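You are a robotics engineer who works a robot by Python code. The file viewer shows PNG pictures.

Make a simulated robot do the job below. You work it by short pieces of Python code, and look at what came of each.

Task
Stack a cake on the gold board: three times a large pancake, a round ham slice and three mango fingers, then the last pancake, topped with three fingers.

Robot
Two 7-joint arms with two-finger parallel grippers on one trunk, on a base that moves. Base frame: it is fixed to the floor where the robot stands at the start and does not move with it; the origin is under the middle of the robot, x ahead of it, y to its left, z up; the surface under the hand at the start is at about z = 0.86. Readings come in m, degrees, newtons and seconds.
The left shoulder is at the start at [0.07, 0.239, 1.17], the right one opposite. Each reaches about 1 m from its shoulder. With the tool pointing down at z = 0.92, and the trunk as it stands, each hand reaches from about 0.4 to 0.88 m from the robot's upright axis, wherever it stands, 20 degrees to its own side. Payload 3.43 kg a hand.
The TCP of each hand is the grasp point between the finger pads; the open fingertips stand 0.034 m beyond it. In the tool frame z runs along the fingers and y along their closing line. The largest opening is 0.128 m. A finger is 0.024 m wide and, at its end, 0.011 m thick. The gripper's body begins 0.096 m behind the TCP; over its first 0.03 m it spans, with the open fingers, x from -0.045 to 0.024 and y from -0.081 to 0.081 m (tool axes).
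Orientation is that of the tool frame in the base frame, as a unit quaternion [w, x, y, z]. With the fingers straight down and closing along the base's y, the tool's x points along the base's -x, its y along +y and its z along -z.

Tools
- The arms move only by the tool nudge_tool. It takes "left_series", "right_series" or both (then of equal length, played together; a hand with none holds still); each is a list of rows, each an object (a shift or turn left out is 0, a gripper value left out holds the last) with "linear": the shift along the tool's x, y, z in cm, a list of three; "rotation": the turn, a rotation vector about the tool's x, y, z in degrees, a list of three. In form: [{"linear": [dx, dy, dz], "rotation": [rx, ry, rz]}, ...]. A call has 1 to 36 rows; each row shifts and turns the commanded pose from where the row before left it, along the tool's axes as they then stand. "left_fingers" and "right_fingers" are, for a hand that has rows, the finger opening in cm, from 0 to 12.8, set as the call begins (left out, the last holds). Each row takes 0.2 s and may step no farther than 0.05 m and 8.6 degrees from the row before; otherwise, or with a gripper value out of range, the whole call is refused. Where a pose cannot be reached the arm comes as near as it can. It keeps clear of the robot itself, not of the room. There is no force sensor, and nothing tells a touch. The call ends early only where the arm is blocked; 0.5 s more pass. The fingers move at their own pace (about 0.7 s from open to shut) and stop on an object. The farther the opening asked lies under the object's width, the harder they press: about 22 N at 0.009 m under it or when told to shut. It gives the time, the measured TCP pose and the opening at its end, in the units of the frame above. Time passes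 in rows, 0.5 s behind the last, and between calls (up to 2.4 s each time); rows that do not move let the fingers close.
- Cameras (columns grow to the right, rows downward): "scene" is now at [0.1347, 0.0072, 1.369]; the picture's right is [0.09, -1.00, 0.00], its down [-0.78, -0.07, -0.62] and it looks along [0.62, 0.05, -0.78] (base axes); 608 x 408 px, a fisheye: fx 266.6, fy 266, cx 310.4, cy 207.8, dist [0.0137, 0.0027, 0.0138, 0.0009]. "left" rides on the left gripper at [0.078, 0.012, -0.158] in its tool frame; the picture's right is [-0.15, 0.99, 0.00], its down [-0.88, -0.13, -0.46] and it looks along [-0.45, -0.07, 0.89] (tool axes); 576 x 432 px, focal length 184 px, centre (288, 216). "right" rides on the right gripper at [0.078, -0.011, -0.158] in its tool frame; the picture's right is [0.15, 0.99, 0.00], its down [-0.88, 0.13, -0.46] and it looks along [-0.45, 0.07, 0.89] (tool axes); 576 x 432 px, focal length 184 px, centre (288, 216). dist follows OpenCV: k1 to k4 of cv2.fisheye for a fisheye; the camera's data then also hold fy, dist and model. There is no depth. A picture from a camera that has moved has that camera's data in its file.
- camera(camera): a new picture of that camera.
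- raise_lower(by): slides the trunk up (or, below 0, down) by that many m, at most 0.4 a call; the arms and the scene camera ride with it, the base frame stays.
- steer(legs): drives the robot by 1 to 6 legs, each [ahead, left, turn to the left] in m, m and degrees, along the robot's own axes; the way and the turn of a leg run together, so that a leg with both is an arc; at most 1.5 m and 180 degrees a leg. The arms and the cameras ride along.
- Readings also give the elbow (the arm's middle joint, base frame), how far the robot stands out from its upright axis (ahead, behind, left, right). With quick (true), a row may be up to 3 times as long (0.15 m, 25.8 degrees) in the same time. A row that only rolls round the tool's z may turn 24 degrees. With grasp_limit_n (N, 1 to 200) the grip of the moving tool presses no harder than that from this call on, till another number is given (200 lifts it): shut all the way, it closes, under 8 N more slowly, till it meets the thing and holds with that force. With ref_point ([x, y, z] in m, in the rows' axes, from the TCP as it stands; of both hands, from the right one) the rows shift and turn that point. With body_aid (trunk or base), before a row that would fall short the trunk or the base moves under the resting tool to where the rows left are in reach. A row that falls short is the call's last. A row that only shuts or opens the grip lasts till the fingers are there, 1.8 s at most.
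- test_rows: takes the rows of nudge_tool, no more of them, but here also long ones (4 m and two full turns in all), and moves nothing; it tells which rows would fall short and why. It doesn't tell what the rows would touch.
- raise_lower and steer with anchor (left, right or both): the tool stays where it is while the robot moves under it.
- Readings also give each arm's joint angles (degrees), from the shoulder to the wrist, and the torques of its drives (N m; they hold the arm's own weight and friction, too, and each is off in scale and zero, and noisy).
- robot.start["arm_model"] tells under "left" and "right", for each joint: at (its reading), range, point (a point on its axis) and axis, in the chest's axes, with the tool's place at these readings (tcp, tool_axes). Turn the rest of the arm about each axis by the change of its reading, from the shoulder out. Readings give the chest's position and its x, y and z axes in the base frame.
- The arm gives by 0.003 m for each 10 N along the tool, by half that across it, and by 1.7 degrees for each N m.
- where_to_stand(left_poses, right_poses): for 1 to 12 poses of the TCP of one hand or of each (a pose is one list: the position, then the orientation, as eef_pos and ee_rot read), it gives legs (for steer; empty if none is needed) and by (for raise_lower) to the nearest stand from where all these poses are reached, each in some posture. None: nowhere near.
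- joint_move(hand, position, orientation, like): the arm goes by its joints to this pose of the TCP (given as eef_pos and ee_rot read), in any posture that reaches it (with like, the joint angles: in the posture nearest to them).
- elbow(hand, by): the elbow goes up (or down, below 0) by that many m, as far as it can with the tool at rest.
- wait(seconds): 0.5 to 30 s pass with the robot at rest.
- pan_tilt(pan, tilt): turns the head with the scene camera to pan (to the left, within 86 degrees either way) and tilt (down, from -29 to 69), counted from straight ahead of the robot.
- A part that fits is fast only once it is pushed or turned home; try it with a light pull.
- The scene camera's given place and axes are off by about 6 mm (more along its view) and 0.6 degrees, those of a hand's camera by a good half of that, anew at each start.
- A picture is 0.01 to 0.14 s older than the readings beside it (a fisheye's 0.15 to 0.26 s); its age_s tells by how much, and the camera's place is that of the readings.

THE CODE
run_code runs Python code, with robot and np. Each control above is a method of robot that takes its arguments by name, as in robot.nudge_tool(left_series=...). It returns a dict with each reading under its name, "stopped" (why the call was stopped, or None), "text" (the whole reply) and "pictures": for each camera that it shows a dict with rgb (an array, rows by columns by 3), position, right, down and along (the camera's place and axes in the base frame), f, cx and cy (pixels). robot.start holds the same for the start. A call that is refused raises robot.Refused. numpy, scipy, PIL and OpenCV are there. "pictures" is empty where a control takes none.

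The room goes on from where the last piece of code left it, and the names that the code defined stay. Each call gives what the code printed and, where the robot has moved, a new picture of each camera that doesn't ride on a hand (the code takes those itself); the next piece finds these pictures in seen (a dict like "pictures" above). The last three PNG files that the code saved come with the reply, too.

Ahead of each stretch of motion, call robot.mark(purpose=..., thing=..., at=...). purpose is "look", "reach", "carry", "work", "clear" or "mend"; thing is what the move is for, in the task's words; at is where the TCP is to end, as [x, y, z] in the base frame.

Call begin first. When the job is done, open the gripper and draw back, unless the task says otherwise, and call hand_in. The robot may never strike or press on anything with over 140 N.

Request:
begin()

```text
The code runs in /workdir/runs/start0.
time_s: 0.0
left_eef_pos: [0.5446, 0.2619, 1.1034]
left_ee_rot: [-0.001, 0.001, 1.0, 0.0]
left_grip_width: 0.128
left_joint angles: [91.5, 45.7, -63.7, 109.8, -79.2, 115.2, -113.2]
left_joint torques: [25.61, -1.44, 7.58, -0.58, -0.05, 0.05, 0.03]
left_elbow: [0.3904, 0.5264, 1.1924]
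right_eef_pos: [0.4917, -0.1759, 1.1616]
right_ee_rot: [-0.001, -0.001, 1.0, 0.0]
right_grip_width: 0.1278
right_joint angles: [99.7, 36.4, -64.0, 113.6, -68.5, 115.1, -96.2]
right_joint torques: [25.27, -2.46, 4.77, -0.86, 0.27, -0.16, 0.14]
right_elbow: [0.4272, -0.4693, 1.243]
trunk travel left (down, up): [-0.65, 0.29]
robot x, y, heading: [0.0, -0.0029, 0.2]
stands out: [0.596, 0.299, 0.609, 0.55]
chest position: [0.0051, -0.0005, 1.1688]
chest axes: [[1.0, 0.0, -0.0041], [0.0, 1.0, -0.0003], [0.0041, 0.0003, 1.0]]
head pan, tilt: [4.9, 51.4]
at 0 s; pictures: scene
```

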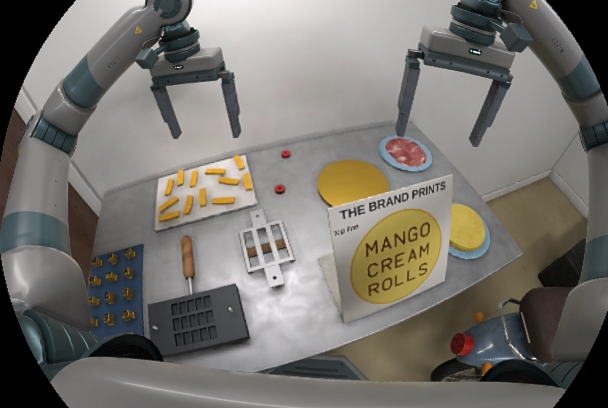

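```python
import numpy as np, cv2
from PIL import Image
print(robot.start.keys())
print(robot.start['arm_model'])
P={}
for c in ['scene','left','right']:
    r=robot.camera(camera=c)
    p=r['pictures'][c]
    P[c]=p
    print(c,{k:v for k,v in p.items() if k!='rgb'})
    im=Image.fromarray(p['rgb']); im=im.resize((im.width*2,im.height*2),Image.LANCZOS); im.save(f'{c}0.png')
print(r['text'])
```

```text
dict_keys(['stopped', 'text', 'time_s', 'left_eef_pos', 'left_ee_rot', 'left_grip_width', 'left_joint angles', 'left_joint torques', 'left_elbow', 'right_eef_pos', 'right_ee_rot', 'right_grip_width', 'right_joint angles', 'right_joint torques', 'right_elbow', 'trunk travel left (down, up)', 'robot x, y, heading', 'stands out', 'chest position', 'chest axes', 'head pan, tilt', 'pictures', 'arm_model'])
{'left': {'at': [91.48, 45.68, -63.66, 109.82, -79.15, 115.19, -113.18], 'range': [[-66.0, 170.0], [-23.0, 147.0], [-147.0, 147.0], [2.0, 144.0], [-164.0, 164.0], [-115.0, 115.0], [-172.0, 172.0]], 'point': [[0.0652, 0.1629, 0.0007], [0.0652, 0.2391, 0.0007], [0.1549, 0.331, 0.0034], [0.3848, 0.5251, 0.0249], [0.4513, 0.4506, 0.0767], [0.5323, 0.2602, 0.1746], [0.5327, 0.2602, 0.1196]], 'axis': [[0.0, -1.0, -0.0003], [-0.0299, -0.0003, 0.9996], [-0.6983, -0.7155, -0.0211], [0.3441, -0.3097, -0.8864], [-0.3537, 0.8318, -0.4279], [0.919, 0.3942, 0.0067], [-0.0071, -0.0003, 1.0]], 'slides': [False, False, False, False, False, False, False], 'tcp': [0.5339, 0.2603, -0.0614], 'tool_axes': [[-1.0, -0.0006, -0.0071], [-0.0006, 1.0, 0.0003], [0.0071, 0.0003, -1.0]]}, 'right': {'at': [99.74, 36.4, -63.96, 113.6, -68.54, 115.11, -96.17], 'range': [[-66.0, 170.0], [-23.0, 147.0], [-147.0, 147.0], [2.0, 144.0], [-164.0, 164.0], [-115.0, 115.0], [-172.0, 172.0]], 'point': [[0.0652, -0.1637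, 0.0006], [0.0652, -0.2398, 0.0006], [0.167, -0.3161, 0.0185], [0.4194, -0.4705, 0.0773], [0.4592, -0.3818, 0.1342], [0.4807, -0.1758, 0.2315], [0.4811, -0.1758, 0.1765]], 'axis': [[0.0, -1.0, -0.0003], [0.1732, 0.0003, -0.9849], [0.7927, -0.5935, 0.1393], [-0.4122, -0.3536, 0.8397], [0.0942, 0.9001, 0.4253], [-0.9942, 0.1074, -0.0071], [0.0072, 0.0003, -1.0]], 'slides': [False, False, False, False, False, False, False], 'tcp': [0.4824, -0.1757, -0.0045], 'tool_axes': [[-1.0, 0.0, -0.0072], [0.0, 1.0, 0.0003], [0.0072, 0.0003, -1.0]]}}
scene {'position': array([0.1347, 0.0072, 1.369 ]), 'right': array([ 0.0853, -0.9964,  0.    ]), 'down': array([-0.7811, -0.0669, -0.6208]), 'along': array([ 0.6185,  0.053 , -0.784 ]), 'f': 266.6, 'cx': 310.4, 'cy': 207.8, 'fy': 266.0, 'dist': array([0.0137, 0.0027, 0.0138, 0.0009]), 'model': 'fisheye', 'age_s': 0.195}
left {'position': array([0.4656, 0.2715, 1.2631]), 'right': array([1.445e-01, 9.895e-01, 3.000e-04]), 'down': array([ 0.8813, -0.1289,  0.4547]), 'along': array([ 0.4499, -0.0655, -0.8907]), 'f': 183.7, 'cx': 288.0, 'cy': 216.0, 'age_s': 0.126}
right {'position': array([ 0.4148, -0.1862,  1.3183]), 'right': array([-1.462e-01,  9.892e-01,  7.000e-04]), 'down': array([0.8817, 0.13  , 0.4535]), 'along': array([ 0.4485,  0.067 , -0.8912]), 'f': 183.7, 'cx': 288.0, 'cy': 216.0, 'age_s': 0.128}
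taken
at 0 s; pictures: scene0.png, left0.png, right0.png
```

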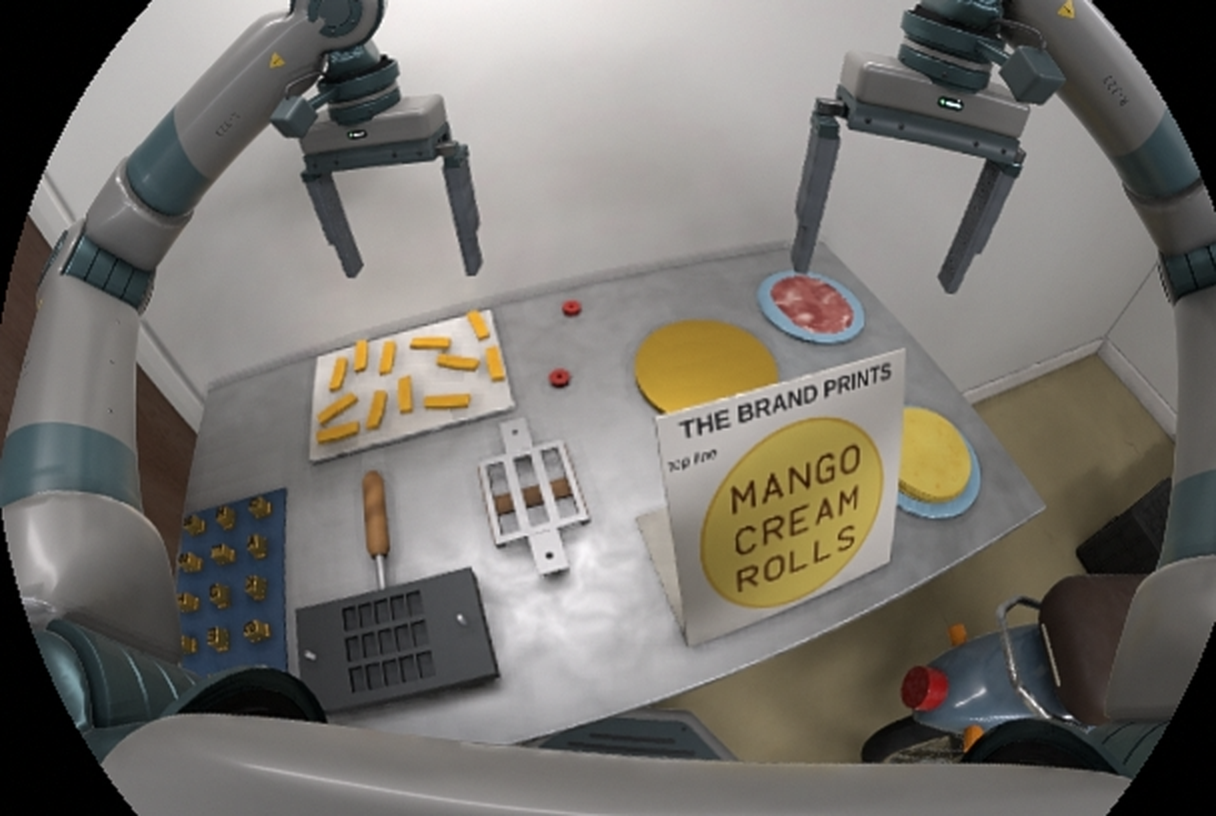

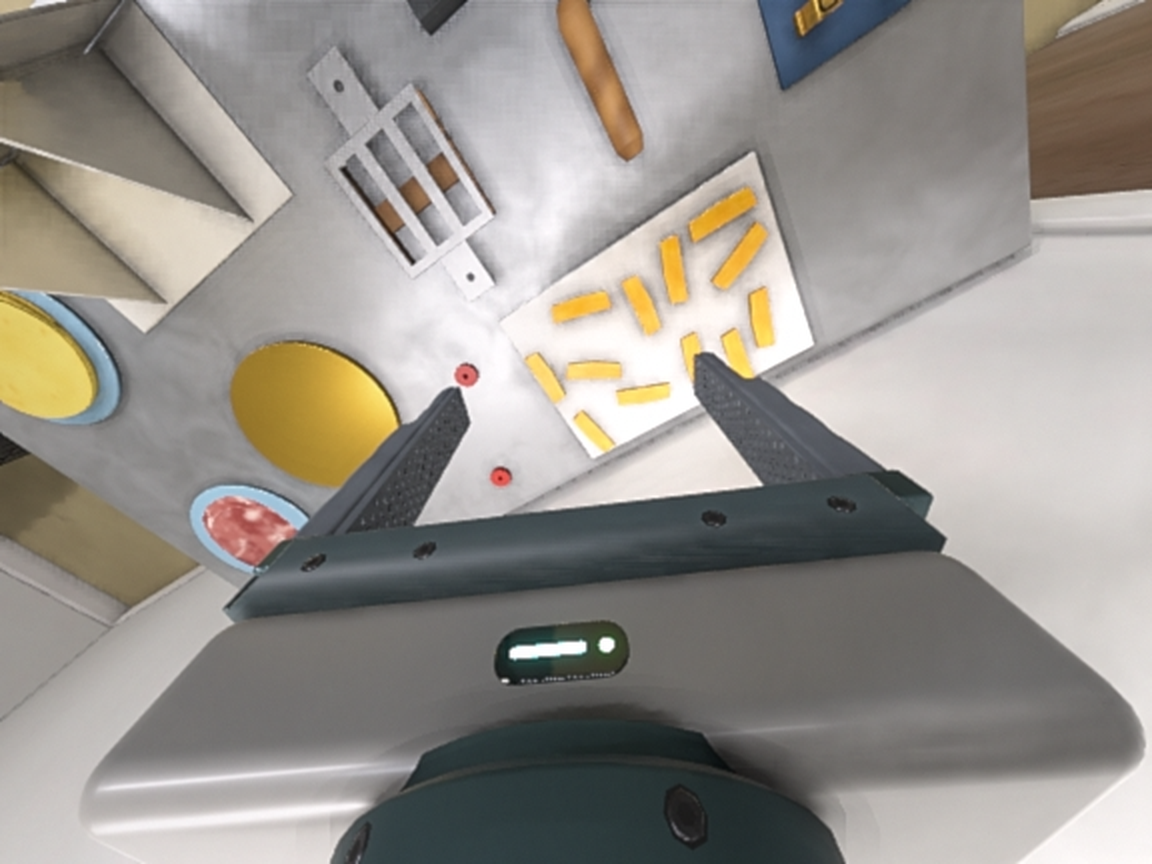

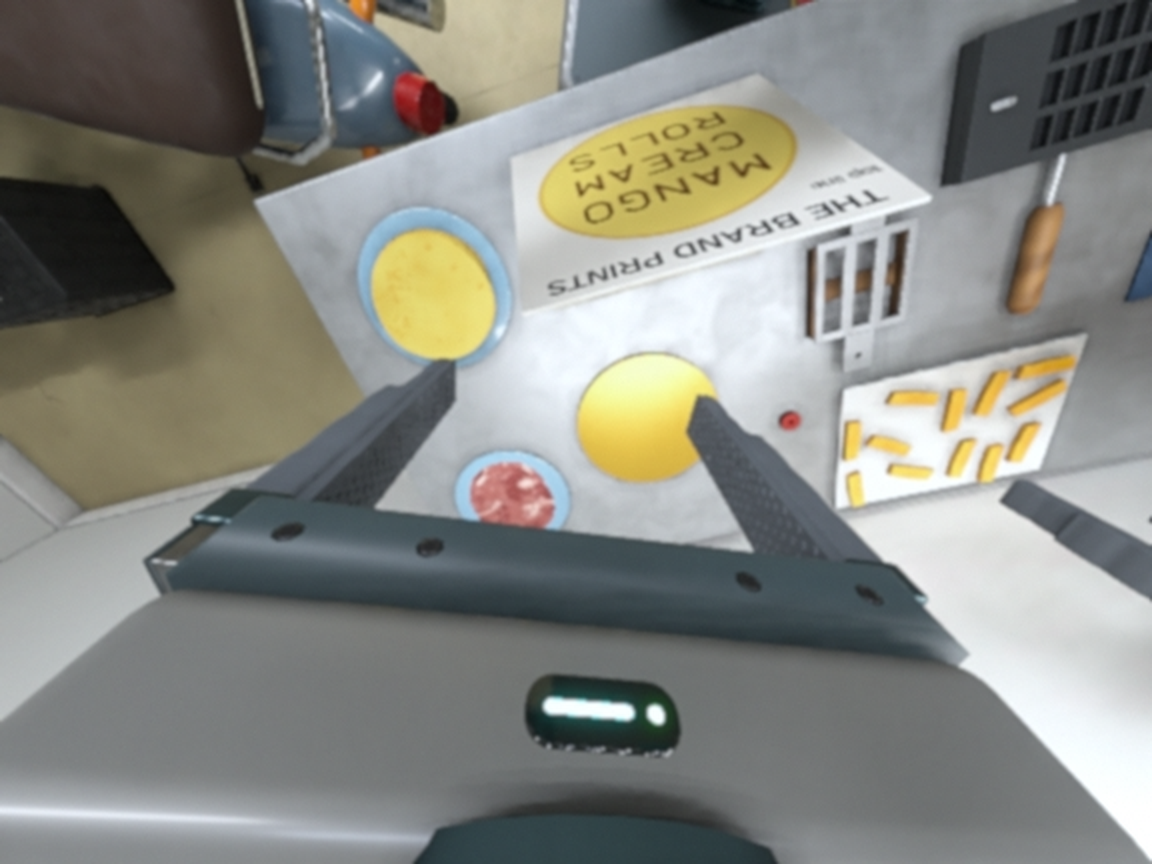

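```python
def ray(p,u,v):
    x=(u-p['cx'])/p['f']; y=(v-p['cy'])/p.get('fy',p['f'])
    if p.get('model')=='fisheye':
        td=np.hypot(x,y); k=p['dist']; t=td
        for _ in range(20):
            t2=t*t
            t=t-(t*(1+k[0]*t2+k[1]*t2**2+k[2]*t2**3+k[3]*t2**4)-td)/(1+3*k[0]*t2+5*k[1]*t2**2+7*k[2]*t2**3+9*k[3]*t2**4)
        s=np.sin(t)/max(td,1e-9)
        d=np.array([x*s,y*s,np.cos(t)])
    else:
        d=np.array([x,y,1.]); d/=np.linalg.norm(d)
    d=d[0]*p['right']+d[1]*p['down']+d[2]*p['along']
    return d/np.linalg.norm(d)
def proj(p,X):
    X=np.atleast_2d(np.array(X,float))-p['position']
    x=X@p['right'];y=X@p['down'];z=X@p['along']
    if p.get('model')=='fisheye':
        r=np.hypot(x,y);t=np.arctan2(r,z);k=p['dist'];t2=t*t
        td=t*(1+k[0]*t2+k[1]*t2**2+k[2]*t2**3+k[3]*t2**4)
        return np.c_[p['cx']+p['f']*td*x/r,p['cy']+p['fy']*td*y/r]
    return np.c_[p['cx']+p['f']*x/z,p['cy']+p['f']*y/z]
def onz(p,u,v,z):
    d=ray(p,u,v); return p['position']+d*(z-p['position'][2])/d[2]
def tri(obs):
    A=np.zeros((3,3));b=np.zeros(3)
    for p,u,v in obs:
        d=ray(p,u,v);M=np.eye(3)-np.outer(d,d);A+=M;b+=M@p['position']
    X=np.linalg.solve(A,b)
    return X,[np.round(proj(p,X)[0]-[u,v],1) for p,u,v in obs]
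def crop(p,box,s,name,grid=0):
    im=Image.fromarray(p['rgb']).crop(box); im=im.resize((im.width*s,im.height*s),Image.BICUBIC)
    if name: im.save(name)
    return im
def ortho(p,x0,x1,y0,y1,z,res=0.0005):
    xs=np.arange(x1,x0,-res); ys=np.arange(y1,y0,-res)
    XX,YY=np.meshgrid(xs,ys,indexing='ij')
    uv=proj(p,np.c_[XX.ravel(),YY.ravel(),np.full(XX.size,z)]).reshape(len(xs),len(ys),2).astype(np.float32)
    return cv2.remap(p['rgb'],uv[...,0],uv[...,1],cv2.INTER_CUBIC)
np.set_printoptions(precision=4,suppress=True)
S,L,Rr=P['scene'],P['left'],P['right']
print(tri([(S,559.5/2,377/2),(L,466/2,375/2),(Rr,790/2,420/2)]))
print(tri([(S,571/2,307/2),(L,501/2,476/2)]))
print('sign TL',tri([(S,656/2,416/2),(Rr,931/2,198/2)]))
print('sign TR',tri([(S,905/2,349/2),(Rr,524/2,312/2)]))
print('sign BL',tri([(S,690/2,645/2),(Rr,758/2,74/2)]))
print('sign BR',tri([(S,889/2,564/2),(Rr,511/2,157/2)]))
print('table corner',tri([(S,1045/2,508/2),(Rr,255/2,201/2)]))
print('board corner',tri([(S,514/2,407/2),(L,500/2,321/2),(Rr,843/2,388/2)]))
print('board corner',tri([(S,309/2,459/2),(L,754/2,151/2),(Rr,1087/2,334/2)]))
crop(S,(300,110,520,280),6,'a.png')
crop(S,(140,140,280,240),8,'b.png')
crop(L,(0,130,220,300),6,'c.png')
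```

```text
(array([0.5793, 0.1279, 0.8712]), [array([-1.8,  1.1]), array([-1.4,  1.8]), array([-0.4, -0.3])])
(array([0.7201, 0.1333, 0.8667]), [array([-1.2,  1.5]), array([-1.1,  1.8])])
sign TL (array([0.3636, 0.0026, 1.0812]), [array([-0.1, -0.1]), array([-0.1, -0.1])])
sign TR (array([ 0.457, -0.212,  1.079]), [array([0.5, 0.3]), array([0.6, 0.5])])
sign BL (array([ 0.2572, -0.0456,  0.8832]), [array([0., 0.]), array([0., 0.])])
sign BR (array([ 0.348 , -0.26  ,  0.8752]), [array([0., 0.]), array([0.1, 0. ])])
table corner (array([ 0.4235, -0.5208,  0.869 ]), [array([0.3, 0. ]), array([0.6, 0.3])])
board corner (array([0.5275, 0.1781, 0.8693]), [array([-2.4,  1. ]), array([-1.9,  1.8]), array([-0.7, -0. ])])
board corner (array([0.4199, 0.4251, 0.8784]), [array([-2.5,  0. ]), array([-3.5,  2.1]), array([-0.7,  0.2])])
at 0 s; pictures: a.png, b.png, c.png
```

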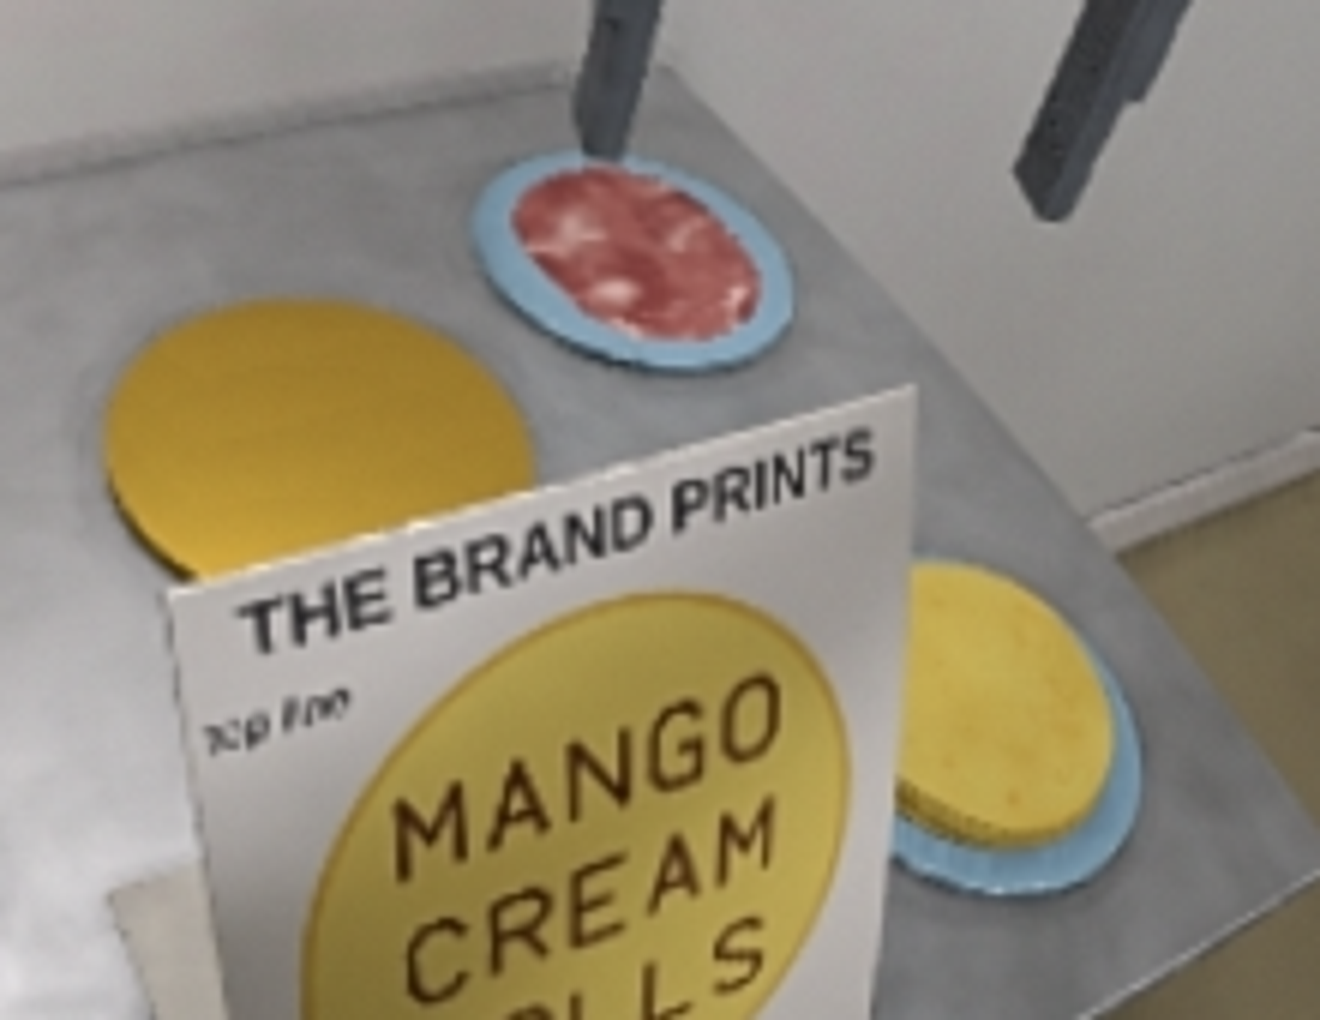

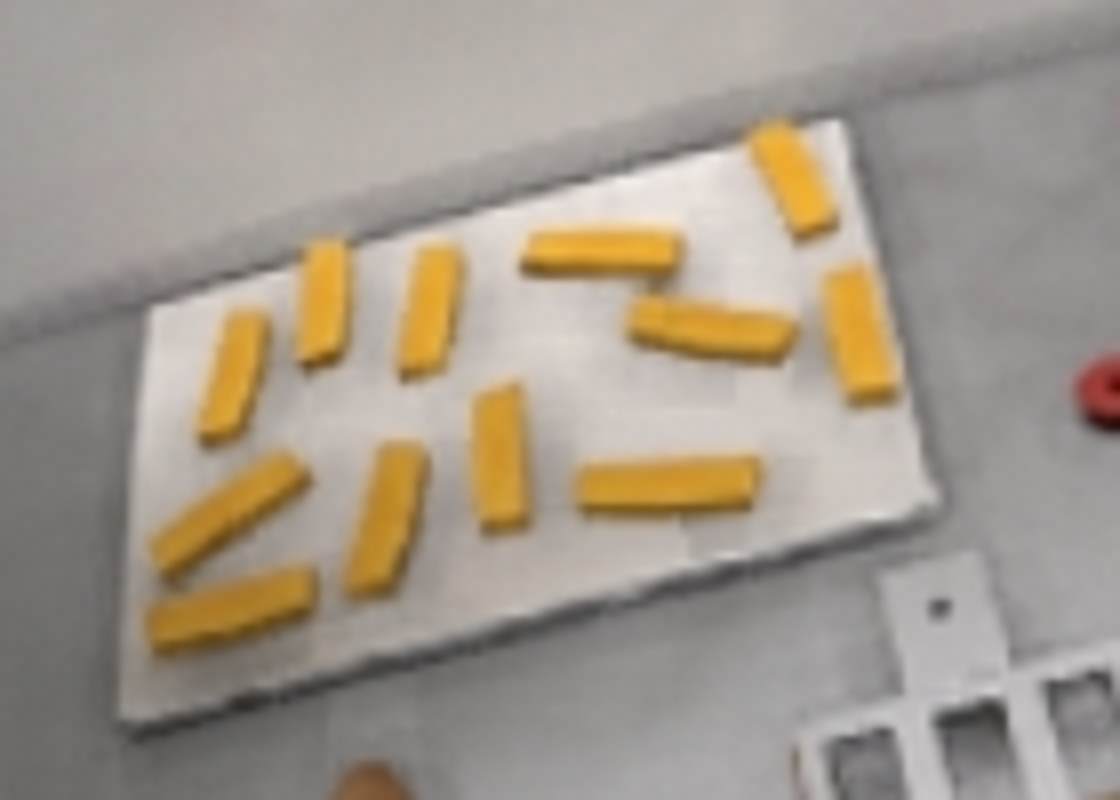

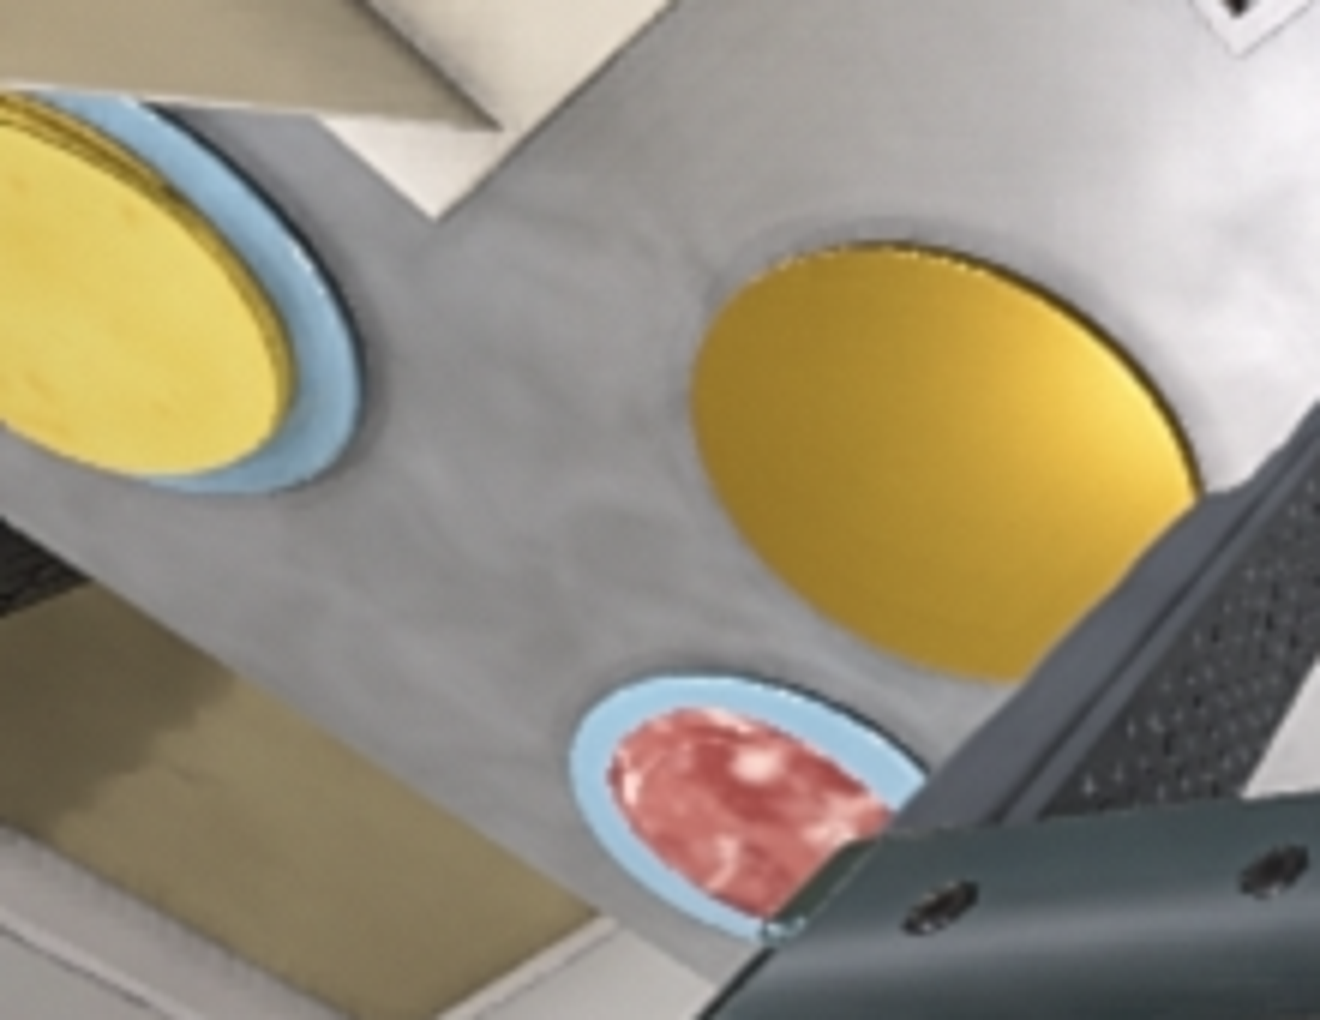

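```python
def gridimg(im,x0,x1,y0,y1,res,step=0.05):
    im=im.copy()
    for x in np.arange(np.ceil(x0/step)*step,x1,step):
        r=int(round((x1-x)/res)); cv2.line(im,(0,r),(im.shape[1],r),(0,255,0),1); cv2.putText(im,f'{x:.2f}',(2,r-2),0,0.4,(255,0,0),1)
    for y in np.arange(np.ceil(y0/step)*step,y1,step):
        c=int(round((y1-y)/res)); cv2.line(im,(c,0),(c,im.shape[0]),(0,255,0),1); cv2.putText(im,f'{y:.2f}',(c+2,12),0,0.4,(255,0,0),1)
    return im
for n,p in [('a',S),('b',L),('c',Rr)]:
    Image.fromarray(gridimg(ortho(p,0.15,0.95,-0.6,0.6,0.87,0.0009),0.15,0.95,-0.6,0.6,0.0009,0.1)).save(n+'.png')
```

```text
at 0 s; pictures: a.png, b.png, c.png
```

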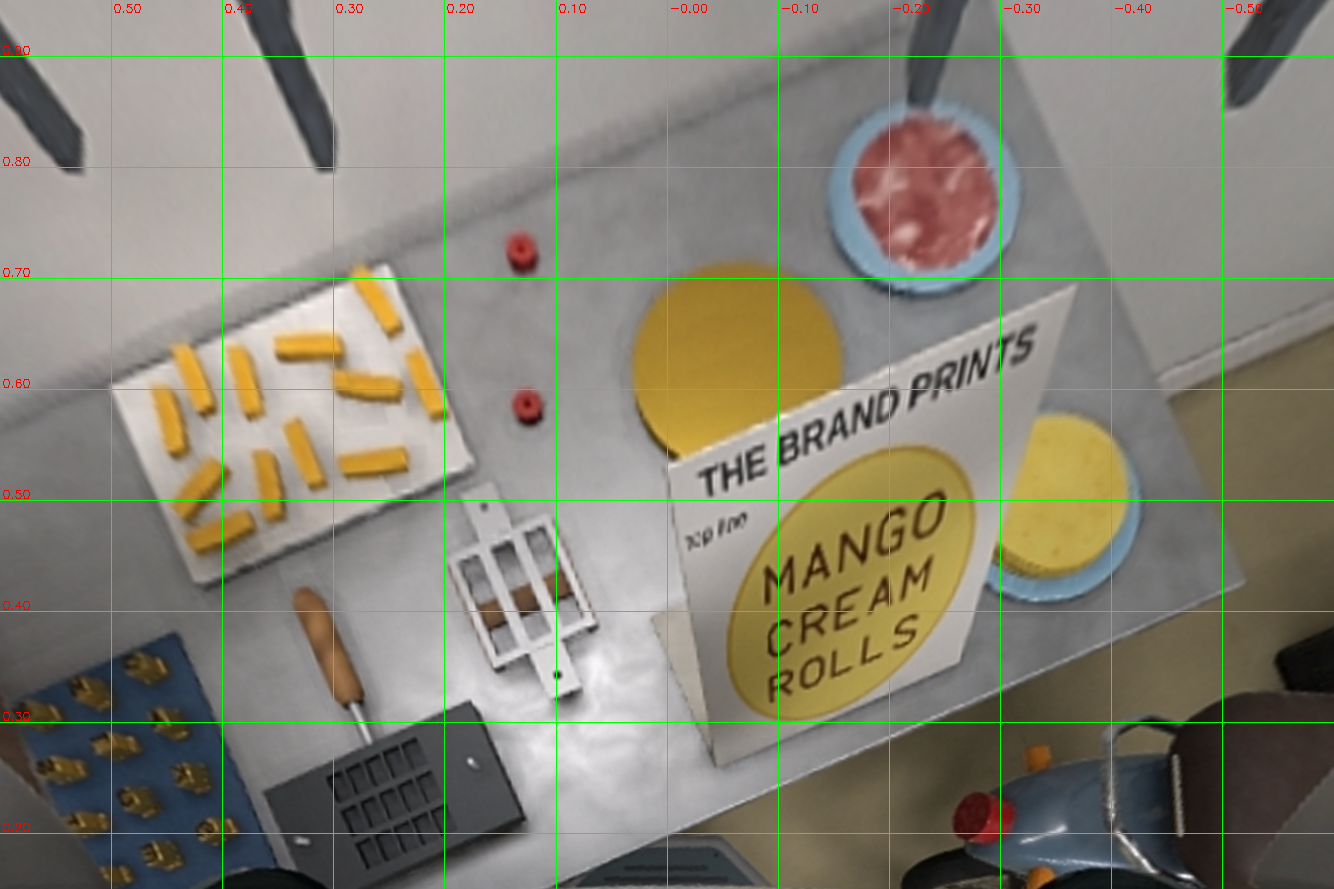

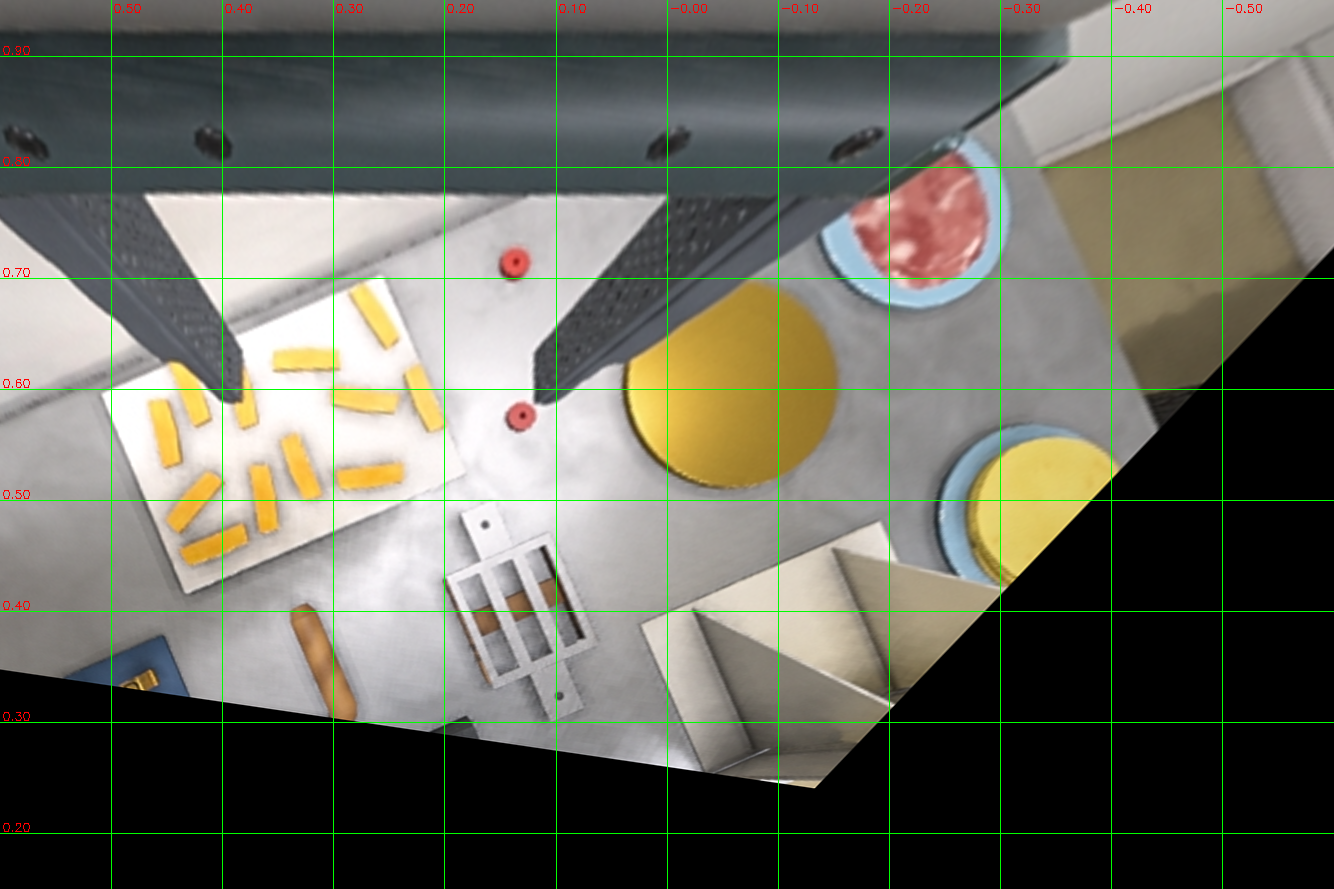

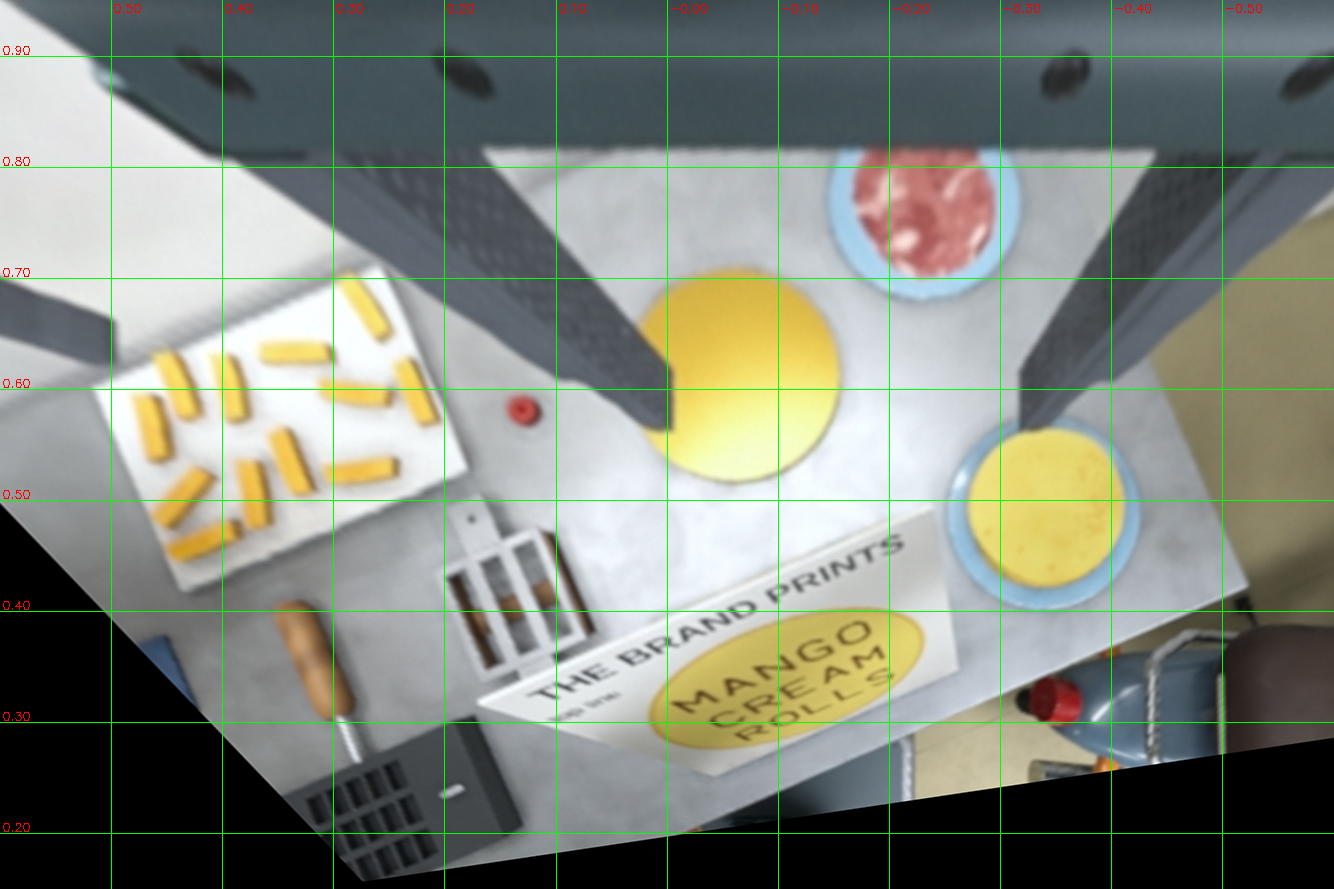

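```python
from scipy.spatial.transform import Rotation as Rot, Slerp
from scipy.optimize import least_squares
from scipy import ndimage as ndi
def q2R(q): return Rot.from_quat([q[1],q[2],q[3],q[0]])
def R2q(R):
    x,y,z,w=R.as_quat(); return [float(w),float(x),float(y),float(z)]
R0=Rot.from_matrix(np.diag([-1.,1,-1]))
def Rdown(yaw,pitch=0,roll=0):
    # pitch>0: fingers lean forward (away from the robot)
    return Rot.from_euler('z',yaw,degrees=True)*Rot.from_euler('y',-pitch,degrees=True)*Rot.from_euler('x',roll,degrees=True)*R0
AM=robot.start['arm_model']
def fk(hand,q,st):
    m=AM[hand]; T=np.eye(4); pts=[]
    for i in range(7):
        p=np.array(m['point'][i]);a=np.array(m['axis'][i]);a=a/np.linalg.norm(a)
        pts.append((T@np.r_[p,1])[:3])
        Ri=Rot.from_rotvec(a*np.radians(q[i]-m['at'][i])).as_matrix()
        Ti=np.eye(4);Ti[:3,:3]=Ri;Ti[:3,3]=p-Ri@p
        T=T@Ti
    pts.append((T@np.r_[m['tcp'],1])[:3])
    C=np.array(st['chest axes']).T; c=np.array(st['chest position'])
    return np.array(pts)@C.T+c, C@T[:3,:3]@np.array(m['tool_axes']).T
print(fk('right',robot.start['right_joint angles'],robot.start))
def edgepts(p,c,r,z,angs,feat,w=0.008,sign=-1):
    out=[]
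    F=feat(p['rgb'].astype(float))
    for a in angs:
        rs=np.linspace(r-w,r+w,81)
        X=np.c_[c[0]+rs*np.cos(np.radians(a)),c[1]+rs*np.sin(np.radians(a)),np.full(81,z)]
        uv=proj(p,X)
        f=ndi.map_coordinates(F,[uv[:,1],uv[:,0]],order=3,mode='nearest')
        g=sign*np.gradient(ndi.gaussian_filter1d(f,3))
        i=np.argmax(g[3:-3])+3
        out.append(uv[i])
    return np.array(out)
yel=lambda I:(I[...,0]+I[...,1])/2-I[...,2]
red=lambda I:I[...,0]-I[...,2]
blu=lambda I:I[...,2]-I[...,0]
def circfit(p,uv,z):
    X=np.array([onz(p,u,v,z) for u,v in uv])[:,:2]
    f=lambda k:np.linalg.norm(X-k[:2],axis=1)-k[2]
    r=least_squares(f,np.r_[X.mean(0),0.06],loss='soft_l1',f_scale=0.001)
    return r.x,np.std(r.fun)
uvR=edgepts(Rr,(0.493,-0.34),0.071,0.87,range(0,360,10),yel)
uvS=edgepts(S,(0.505,-0.345),0.071,0.87,range(-150,10,10),yel)
uvL=edgepts(L,(0.483,-0.355),0.074,0.87,range(-30,50,10),yel)
for z in [0.87,0.88,0.89,0.9,0.91]:
    print(z,circfit(Rr,uvR,z),circfit(S,uvS,z))
uvR=edgepts(Rr,(0.613,-0.062),0.096,0.87,range(-180,40,10),yel)
uvS=edgepts(S,(0.618,-0.062),0.096,0.87,range(-80,120,10),yel)
uvL=edgepts(L,(0.605,-0.058),0.096,0.87,range(-260,-20,10),yel)
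for z in [0.86,0.87,0.88]:
    print(z,circfit(Rr,uvR,z),circfit(S,uvS,z),circfit(L,uvL,z))
crop(Rr,(170,95,300,275),6,'a.png')
crop(S,(390,0,540,160),6,'b.png')
```

```text
(array([[ 0.0703, -0.1642,  1.1692],
       [ 0.0703, -0.2403,  1.1692],
       [ 0.1722, -0.3166,  1.1866],
       [ 0.4249, -0.471 ,  1.2443],
       [ 0.465 , -0.3822,  1.3009],
       [ 0.487 , -0.1761,  1.3979],
       [ 0.4871, -0.1762,  1.3429],
       [ 0.4873, -0.1762,  1.1619]]), array([[-1.    , -0.0007,  0.0014],
       [-0.0007,  1.    , -0.0003],
       [-0.0014, -0.0003, -1.    ]]))
0.87 (array([ 0.4935, -0.3412,  0.0707]), np.float64(0.0011861638976349246)) (array([ 0.5072, -0.3442,  0.0713]), np.float64(0.0014477822440476932))
0.88 (array([ 0.4917, -0.3377,  0.0691]), np.float64(0.0011597048043540032)) (array([ 0.4998, -0.3372,  0.0699]), np.float64(0.0014179765704175392))
0.89 (array([ 0.49  , -0.3343,  0.0676]), np.float64(0.0011332453156340028)) (array([ 0.4923, -0.3301,  0.0684]), np.float64(0.0013882047627081936))
0.9 (array([ 0.4882, -0.3308,  0.066 ]), np.float64(0.0011067854432200736)) (array([ 0.4848, -0.3231,  0.067 ]), np.float64(0.0013584701148970702))
0.91 (array([ 0.4864, -0.3273,  0.0644]), np.float64(0.0010803252141243303)) (array([ 0.4774, -0.3161,  0.0656]), np.float64(0.0013287709601602449))
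0.86 (array([ 0.6153, -0.0566,  0.098 ]), np.float64(0.00033725732606765973)) (array([ 0.6285, -0.0648,  0.0967]), np.float64(0.0005031678792767126)) (array([ 0.609 , -0.0666,  0.097 ]), np.float64(0.0005535188514237812))
0.87 (array([ 0.6109, -0.0594,  0.0959]), np.float64(0.00032989442167293405)) (array([ 0.6188, -0.0634,  0.0948]), np.float64(0.000493273621278195)) (array([ 0.6054, -0.0582,  0.0946]), np.float64(0.0005397647122577017))
0.88 (array([ 0.6065, -0.0623,  0.0938]), np.float64(0.0003225318940049268)) (array([ 0.6091, -0.062 ,  0.0929]), np.float64(0.0004833797225691296)) (array([ 0.6019, -0.0498,  0.0922]), np.float64(0.0005260125813060257))
at 0 s; pictures: a.png, b.png
```

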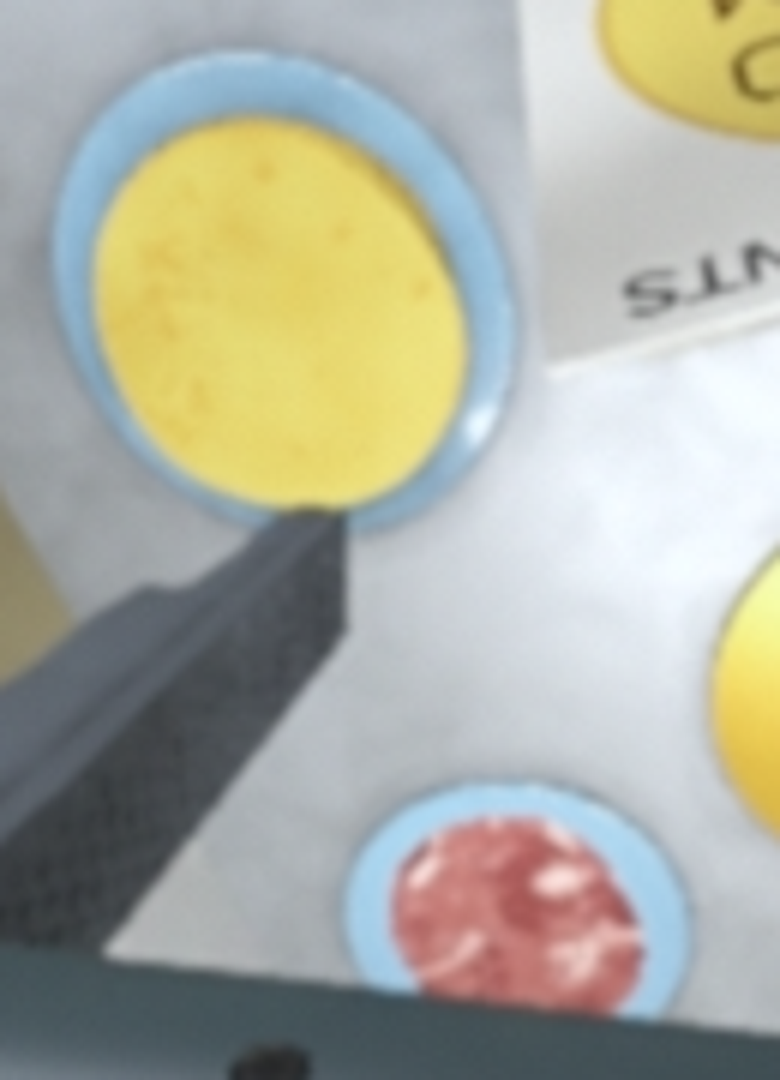

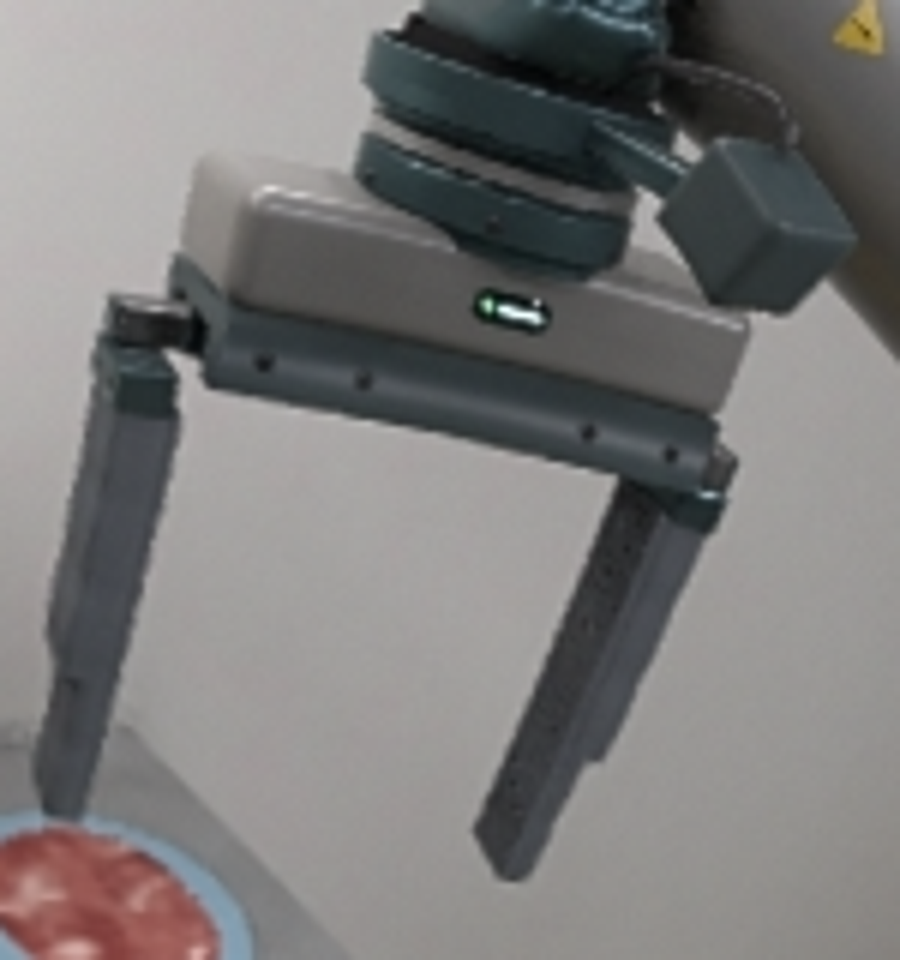

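```python
ST=robot.start
CMD={h:[np.array(ST[h+'_eef_pos'],float),q2R(ST[h+'_ee_rot'])] for h in ['left','right']}
LOG=[]
def path(p0,Ra,wps,vmax=0.045,wmax=8.0,blend=0.04,acc=0.018,vend=None):
    # wps: list of (pos,Rot or None); corners rounded; returns poses per row
    pts=[np.array(p0,float)]+[np.array(w[0],float) for w in wps]
    Rs=[Ra]
    for w in wps: Rs.append(w[1] if w[1] is not None else Rs[-1])
    n=len(pts); dense=[];us=[]
    def seg(a,b,ua,ub):
        for t in np.linspace(0,1,60): dense.append(a+(b-a)*t); us.append(ua+(ub-ua)*t)
    cur=pts[0];cu=0
    for i in range(1,n-1):
        l0=np.linalg.norm(pts[i]-pts[i-1]);l1=np.linalg.norm(pts[i+1]-pts[i])
        bl=wps[i-1][2] if len(wps[i-1])>2 else blend
        f0=min(bl/max(l0,1e-9),0.5 if i>1 else 0.9);f1=min(bl/max(l1,1e-9),0.5 if i<n-2 else 0.9)
        a=pts[i]+(pts[i-1]-pts[i])*f0;b=pts[i]+(pts[i+1]-pts[i])*f1
        seg(cur,a,cu,i-f0)
        for t in np.linspace(0,1,40):
            dense.append((1-t)**2*a+2*t*(1-t)*pts[i]+t*t*b); us.append((1-t)**2*(i-f0)+2*t*(1-t)*i+t*t*(i+f1))
        cur=b;cu=i+f1
    seg(cur,pts[-1],cu,n-1)
    dense=np.array(dense);us=np.clip(np.array(us),0,n-1)
    sl=Slerp(np.arange(n),Rot.concatenate(Rs)); Rd=sl(us)
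    dl=np.linalg.norm(np.diff(dense,axis=0),axis=1); da=np.degrees((Rd[:-1].inv()*Rd[1:]).magnitude())
    ds=np.maximum(dl,da*vmax/wmax)+1e-9; s=np.r_[0,np.cumsum(ds)]; Ltot=s[-1]
    ae=acc if vend is None else vend
    for N in range(1,200):
        k=np.arange(N); v=np.minimum(np.minimum(vmax,acc*(k+1)),ae*(N-k)**1.3)
        if v.sum()>=Ltot-1e-7: break
    ss=np.cumsum(v)*Ltot/v.sum()
    pp=np.c_[[np.interp(ss,s,dense[:,j]) for j in range(3)]].T
    RR=sl(np.clip(np.interp(ss,s,us),0,n-1))
    return [(pp[i],RR[i]) for i in range(N)]
def rows_of(p0,Ra,poses):
    rows=[];p=p0;R=Ra
    for pn,Rn in poses:
        rows.append({'linear':[float(x) for x in R.inv().apply(pn-p)*100],'rotation':[float(x) for x in np.degrees((R.inv()*Rn).as_rotvec())]})
        p,R=pn,Rn
    return rows
def report(r,h):
    p=np.array(r[h+'_eef_pos']);R=q2R(r[h+'_ee_rot'])
    print(h,'t',r['time_s'],'stop',r['stopped'],'pos',p,'err mm',np.round((p-CMD[h][0])*1000,1),'rot err',np.round(np.degrees((R*CMD[h][1].inv()).as_rotvec()),2),'grip',r[h+'_grip_width'])
    print('   q',r[h+'_joint angles'],'tau',r[h+'_joint torques'],'elbow',r[h+'_elbow'],'chest',r['chest position'])
def play(h,poses,fingers=None,**kw):
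    global ST
    rows=rows_of(*CMD[h],poses)
    a={h+'_series':rows}
    if fingers is not None: a[h+'_fingers']=float(fingers)
    r=robot.nudge_tool(**a,**kw); ST=r; LOG.append(r)
    CMD[h]=[poses[-1][0].copy(),poses[-1][1]]
    report(r,h)
    if r['stopped']: print(r['text'])
    return r
def go(h,wps,fingers=None,pre=0,post=0,limit=None,**kw):
    poses=[tuple(CMD[h])]*pre+(path(*CMD[h],wps,**kw) if wps else [])
    poses=poses+[poses[-1]]*post
    return play(h,poses,fingers,**({'grasp_limit_n':limit} if limit else {}))
def test(h,wps,start=None,**kw):
    poses=path(*CMD[h],wps,**kw)
    r=robot.test_rows(**{h+'_series':rows_of(*CMD[h],poses)}); print(len(poses),r['text'])
def test_long(h,pl):
    r=robot.test_rows(**{h+'_series':rows_of(*CMD[h],[(np.array(a,float),b) for a,b in pl])}); print(r['text'])
PICS=[]
def snap(c,name=None,s=2):
    r=robot.camera(camera=c); p=r['pictures'][c]; p['cam']=c; p['st']={k:v for k,v in ST.items() if k not in('pictures','text')}
    PICS.append(p)
    if name:
        im=Image.fromarray(p['rgb']); im.resize((im.width*s,im.height*s),Image.BICUBIC).save(name)
    return p
for c in P: P[c]['cam']=c; P[c]['st']={k:v for k,v in ST.items() if k not in('pictures','text')}
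test_long('right',[((0.49,-0.333,1.14),Rdown(0)),((0.49,-0.333,0.92),Rdown(0)),((0.52,-0.32,1.03),Rdown(0)),((0.62,-0.25,1.03),Rdown(0)),((0.61,-0.06,1.03),Rdown(0)),((0.61,-0.06,0.905),Rdown(0)),((0.61,-0.06,1.0),Rdown(0)),((0.765,-0.23,1.0),Rdown(0)),((0.765,-0.23,0.905),Rdown(0))])
test_long('left',[((0.52,0.27,0.91),Rdown(0)),((0.52,0.27,1.0),Rdown(0)),((0.61,-0.06,1.0),Rdown(0)),((0.61,-0.06,0.905),Rdown(0))])
```

```text
every row is in reach
every row is in reach
at 0 s; pictures: scene
```

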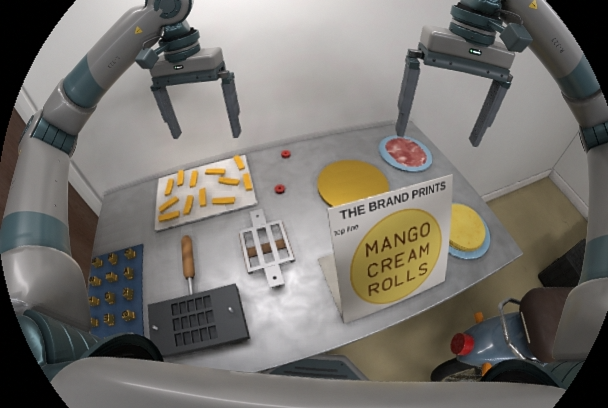

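```python
robot.mark(purpose='reach',thing='large pancake',at=[0.49,-0.334,0.975])
r=go('right',[((0.49,-0.334,1.135),Rdown(0),0.08),((0.49,-0.334,0.975),Rdown(0))],fingers=7.0)
p1=snap('right','a.png')
s1=snap('scene'); crop(s1,(400,130,540,290),6,'b.png')
```

```text
right t 2.9 stop None pos [ 0.4905 -0.3327  0.9745] err mm [ 0.5  1.3 -0.5] rot err [ 0.11 -0.23  0.  ] grip 0.0694
   q [96.5, 63.4, -90.4, 123.3, -84.8, 92.8, -120.0] tau [19.91, -2.94, 6.7, 1.9, 0.4, -0.09, 0.16] elbow [0.2879, -0.6077, 1.1933] chest [0.0029, -0.0006, 1.1663]
at 3 s; pictures: scene, a.png, b.png
```

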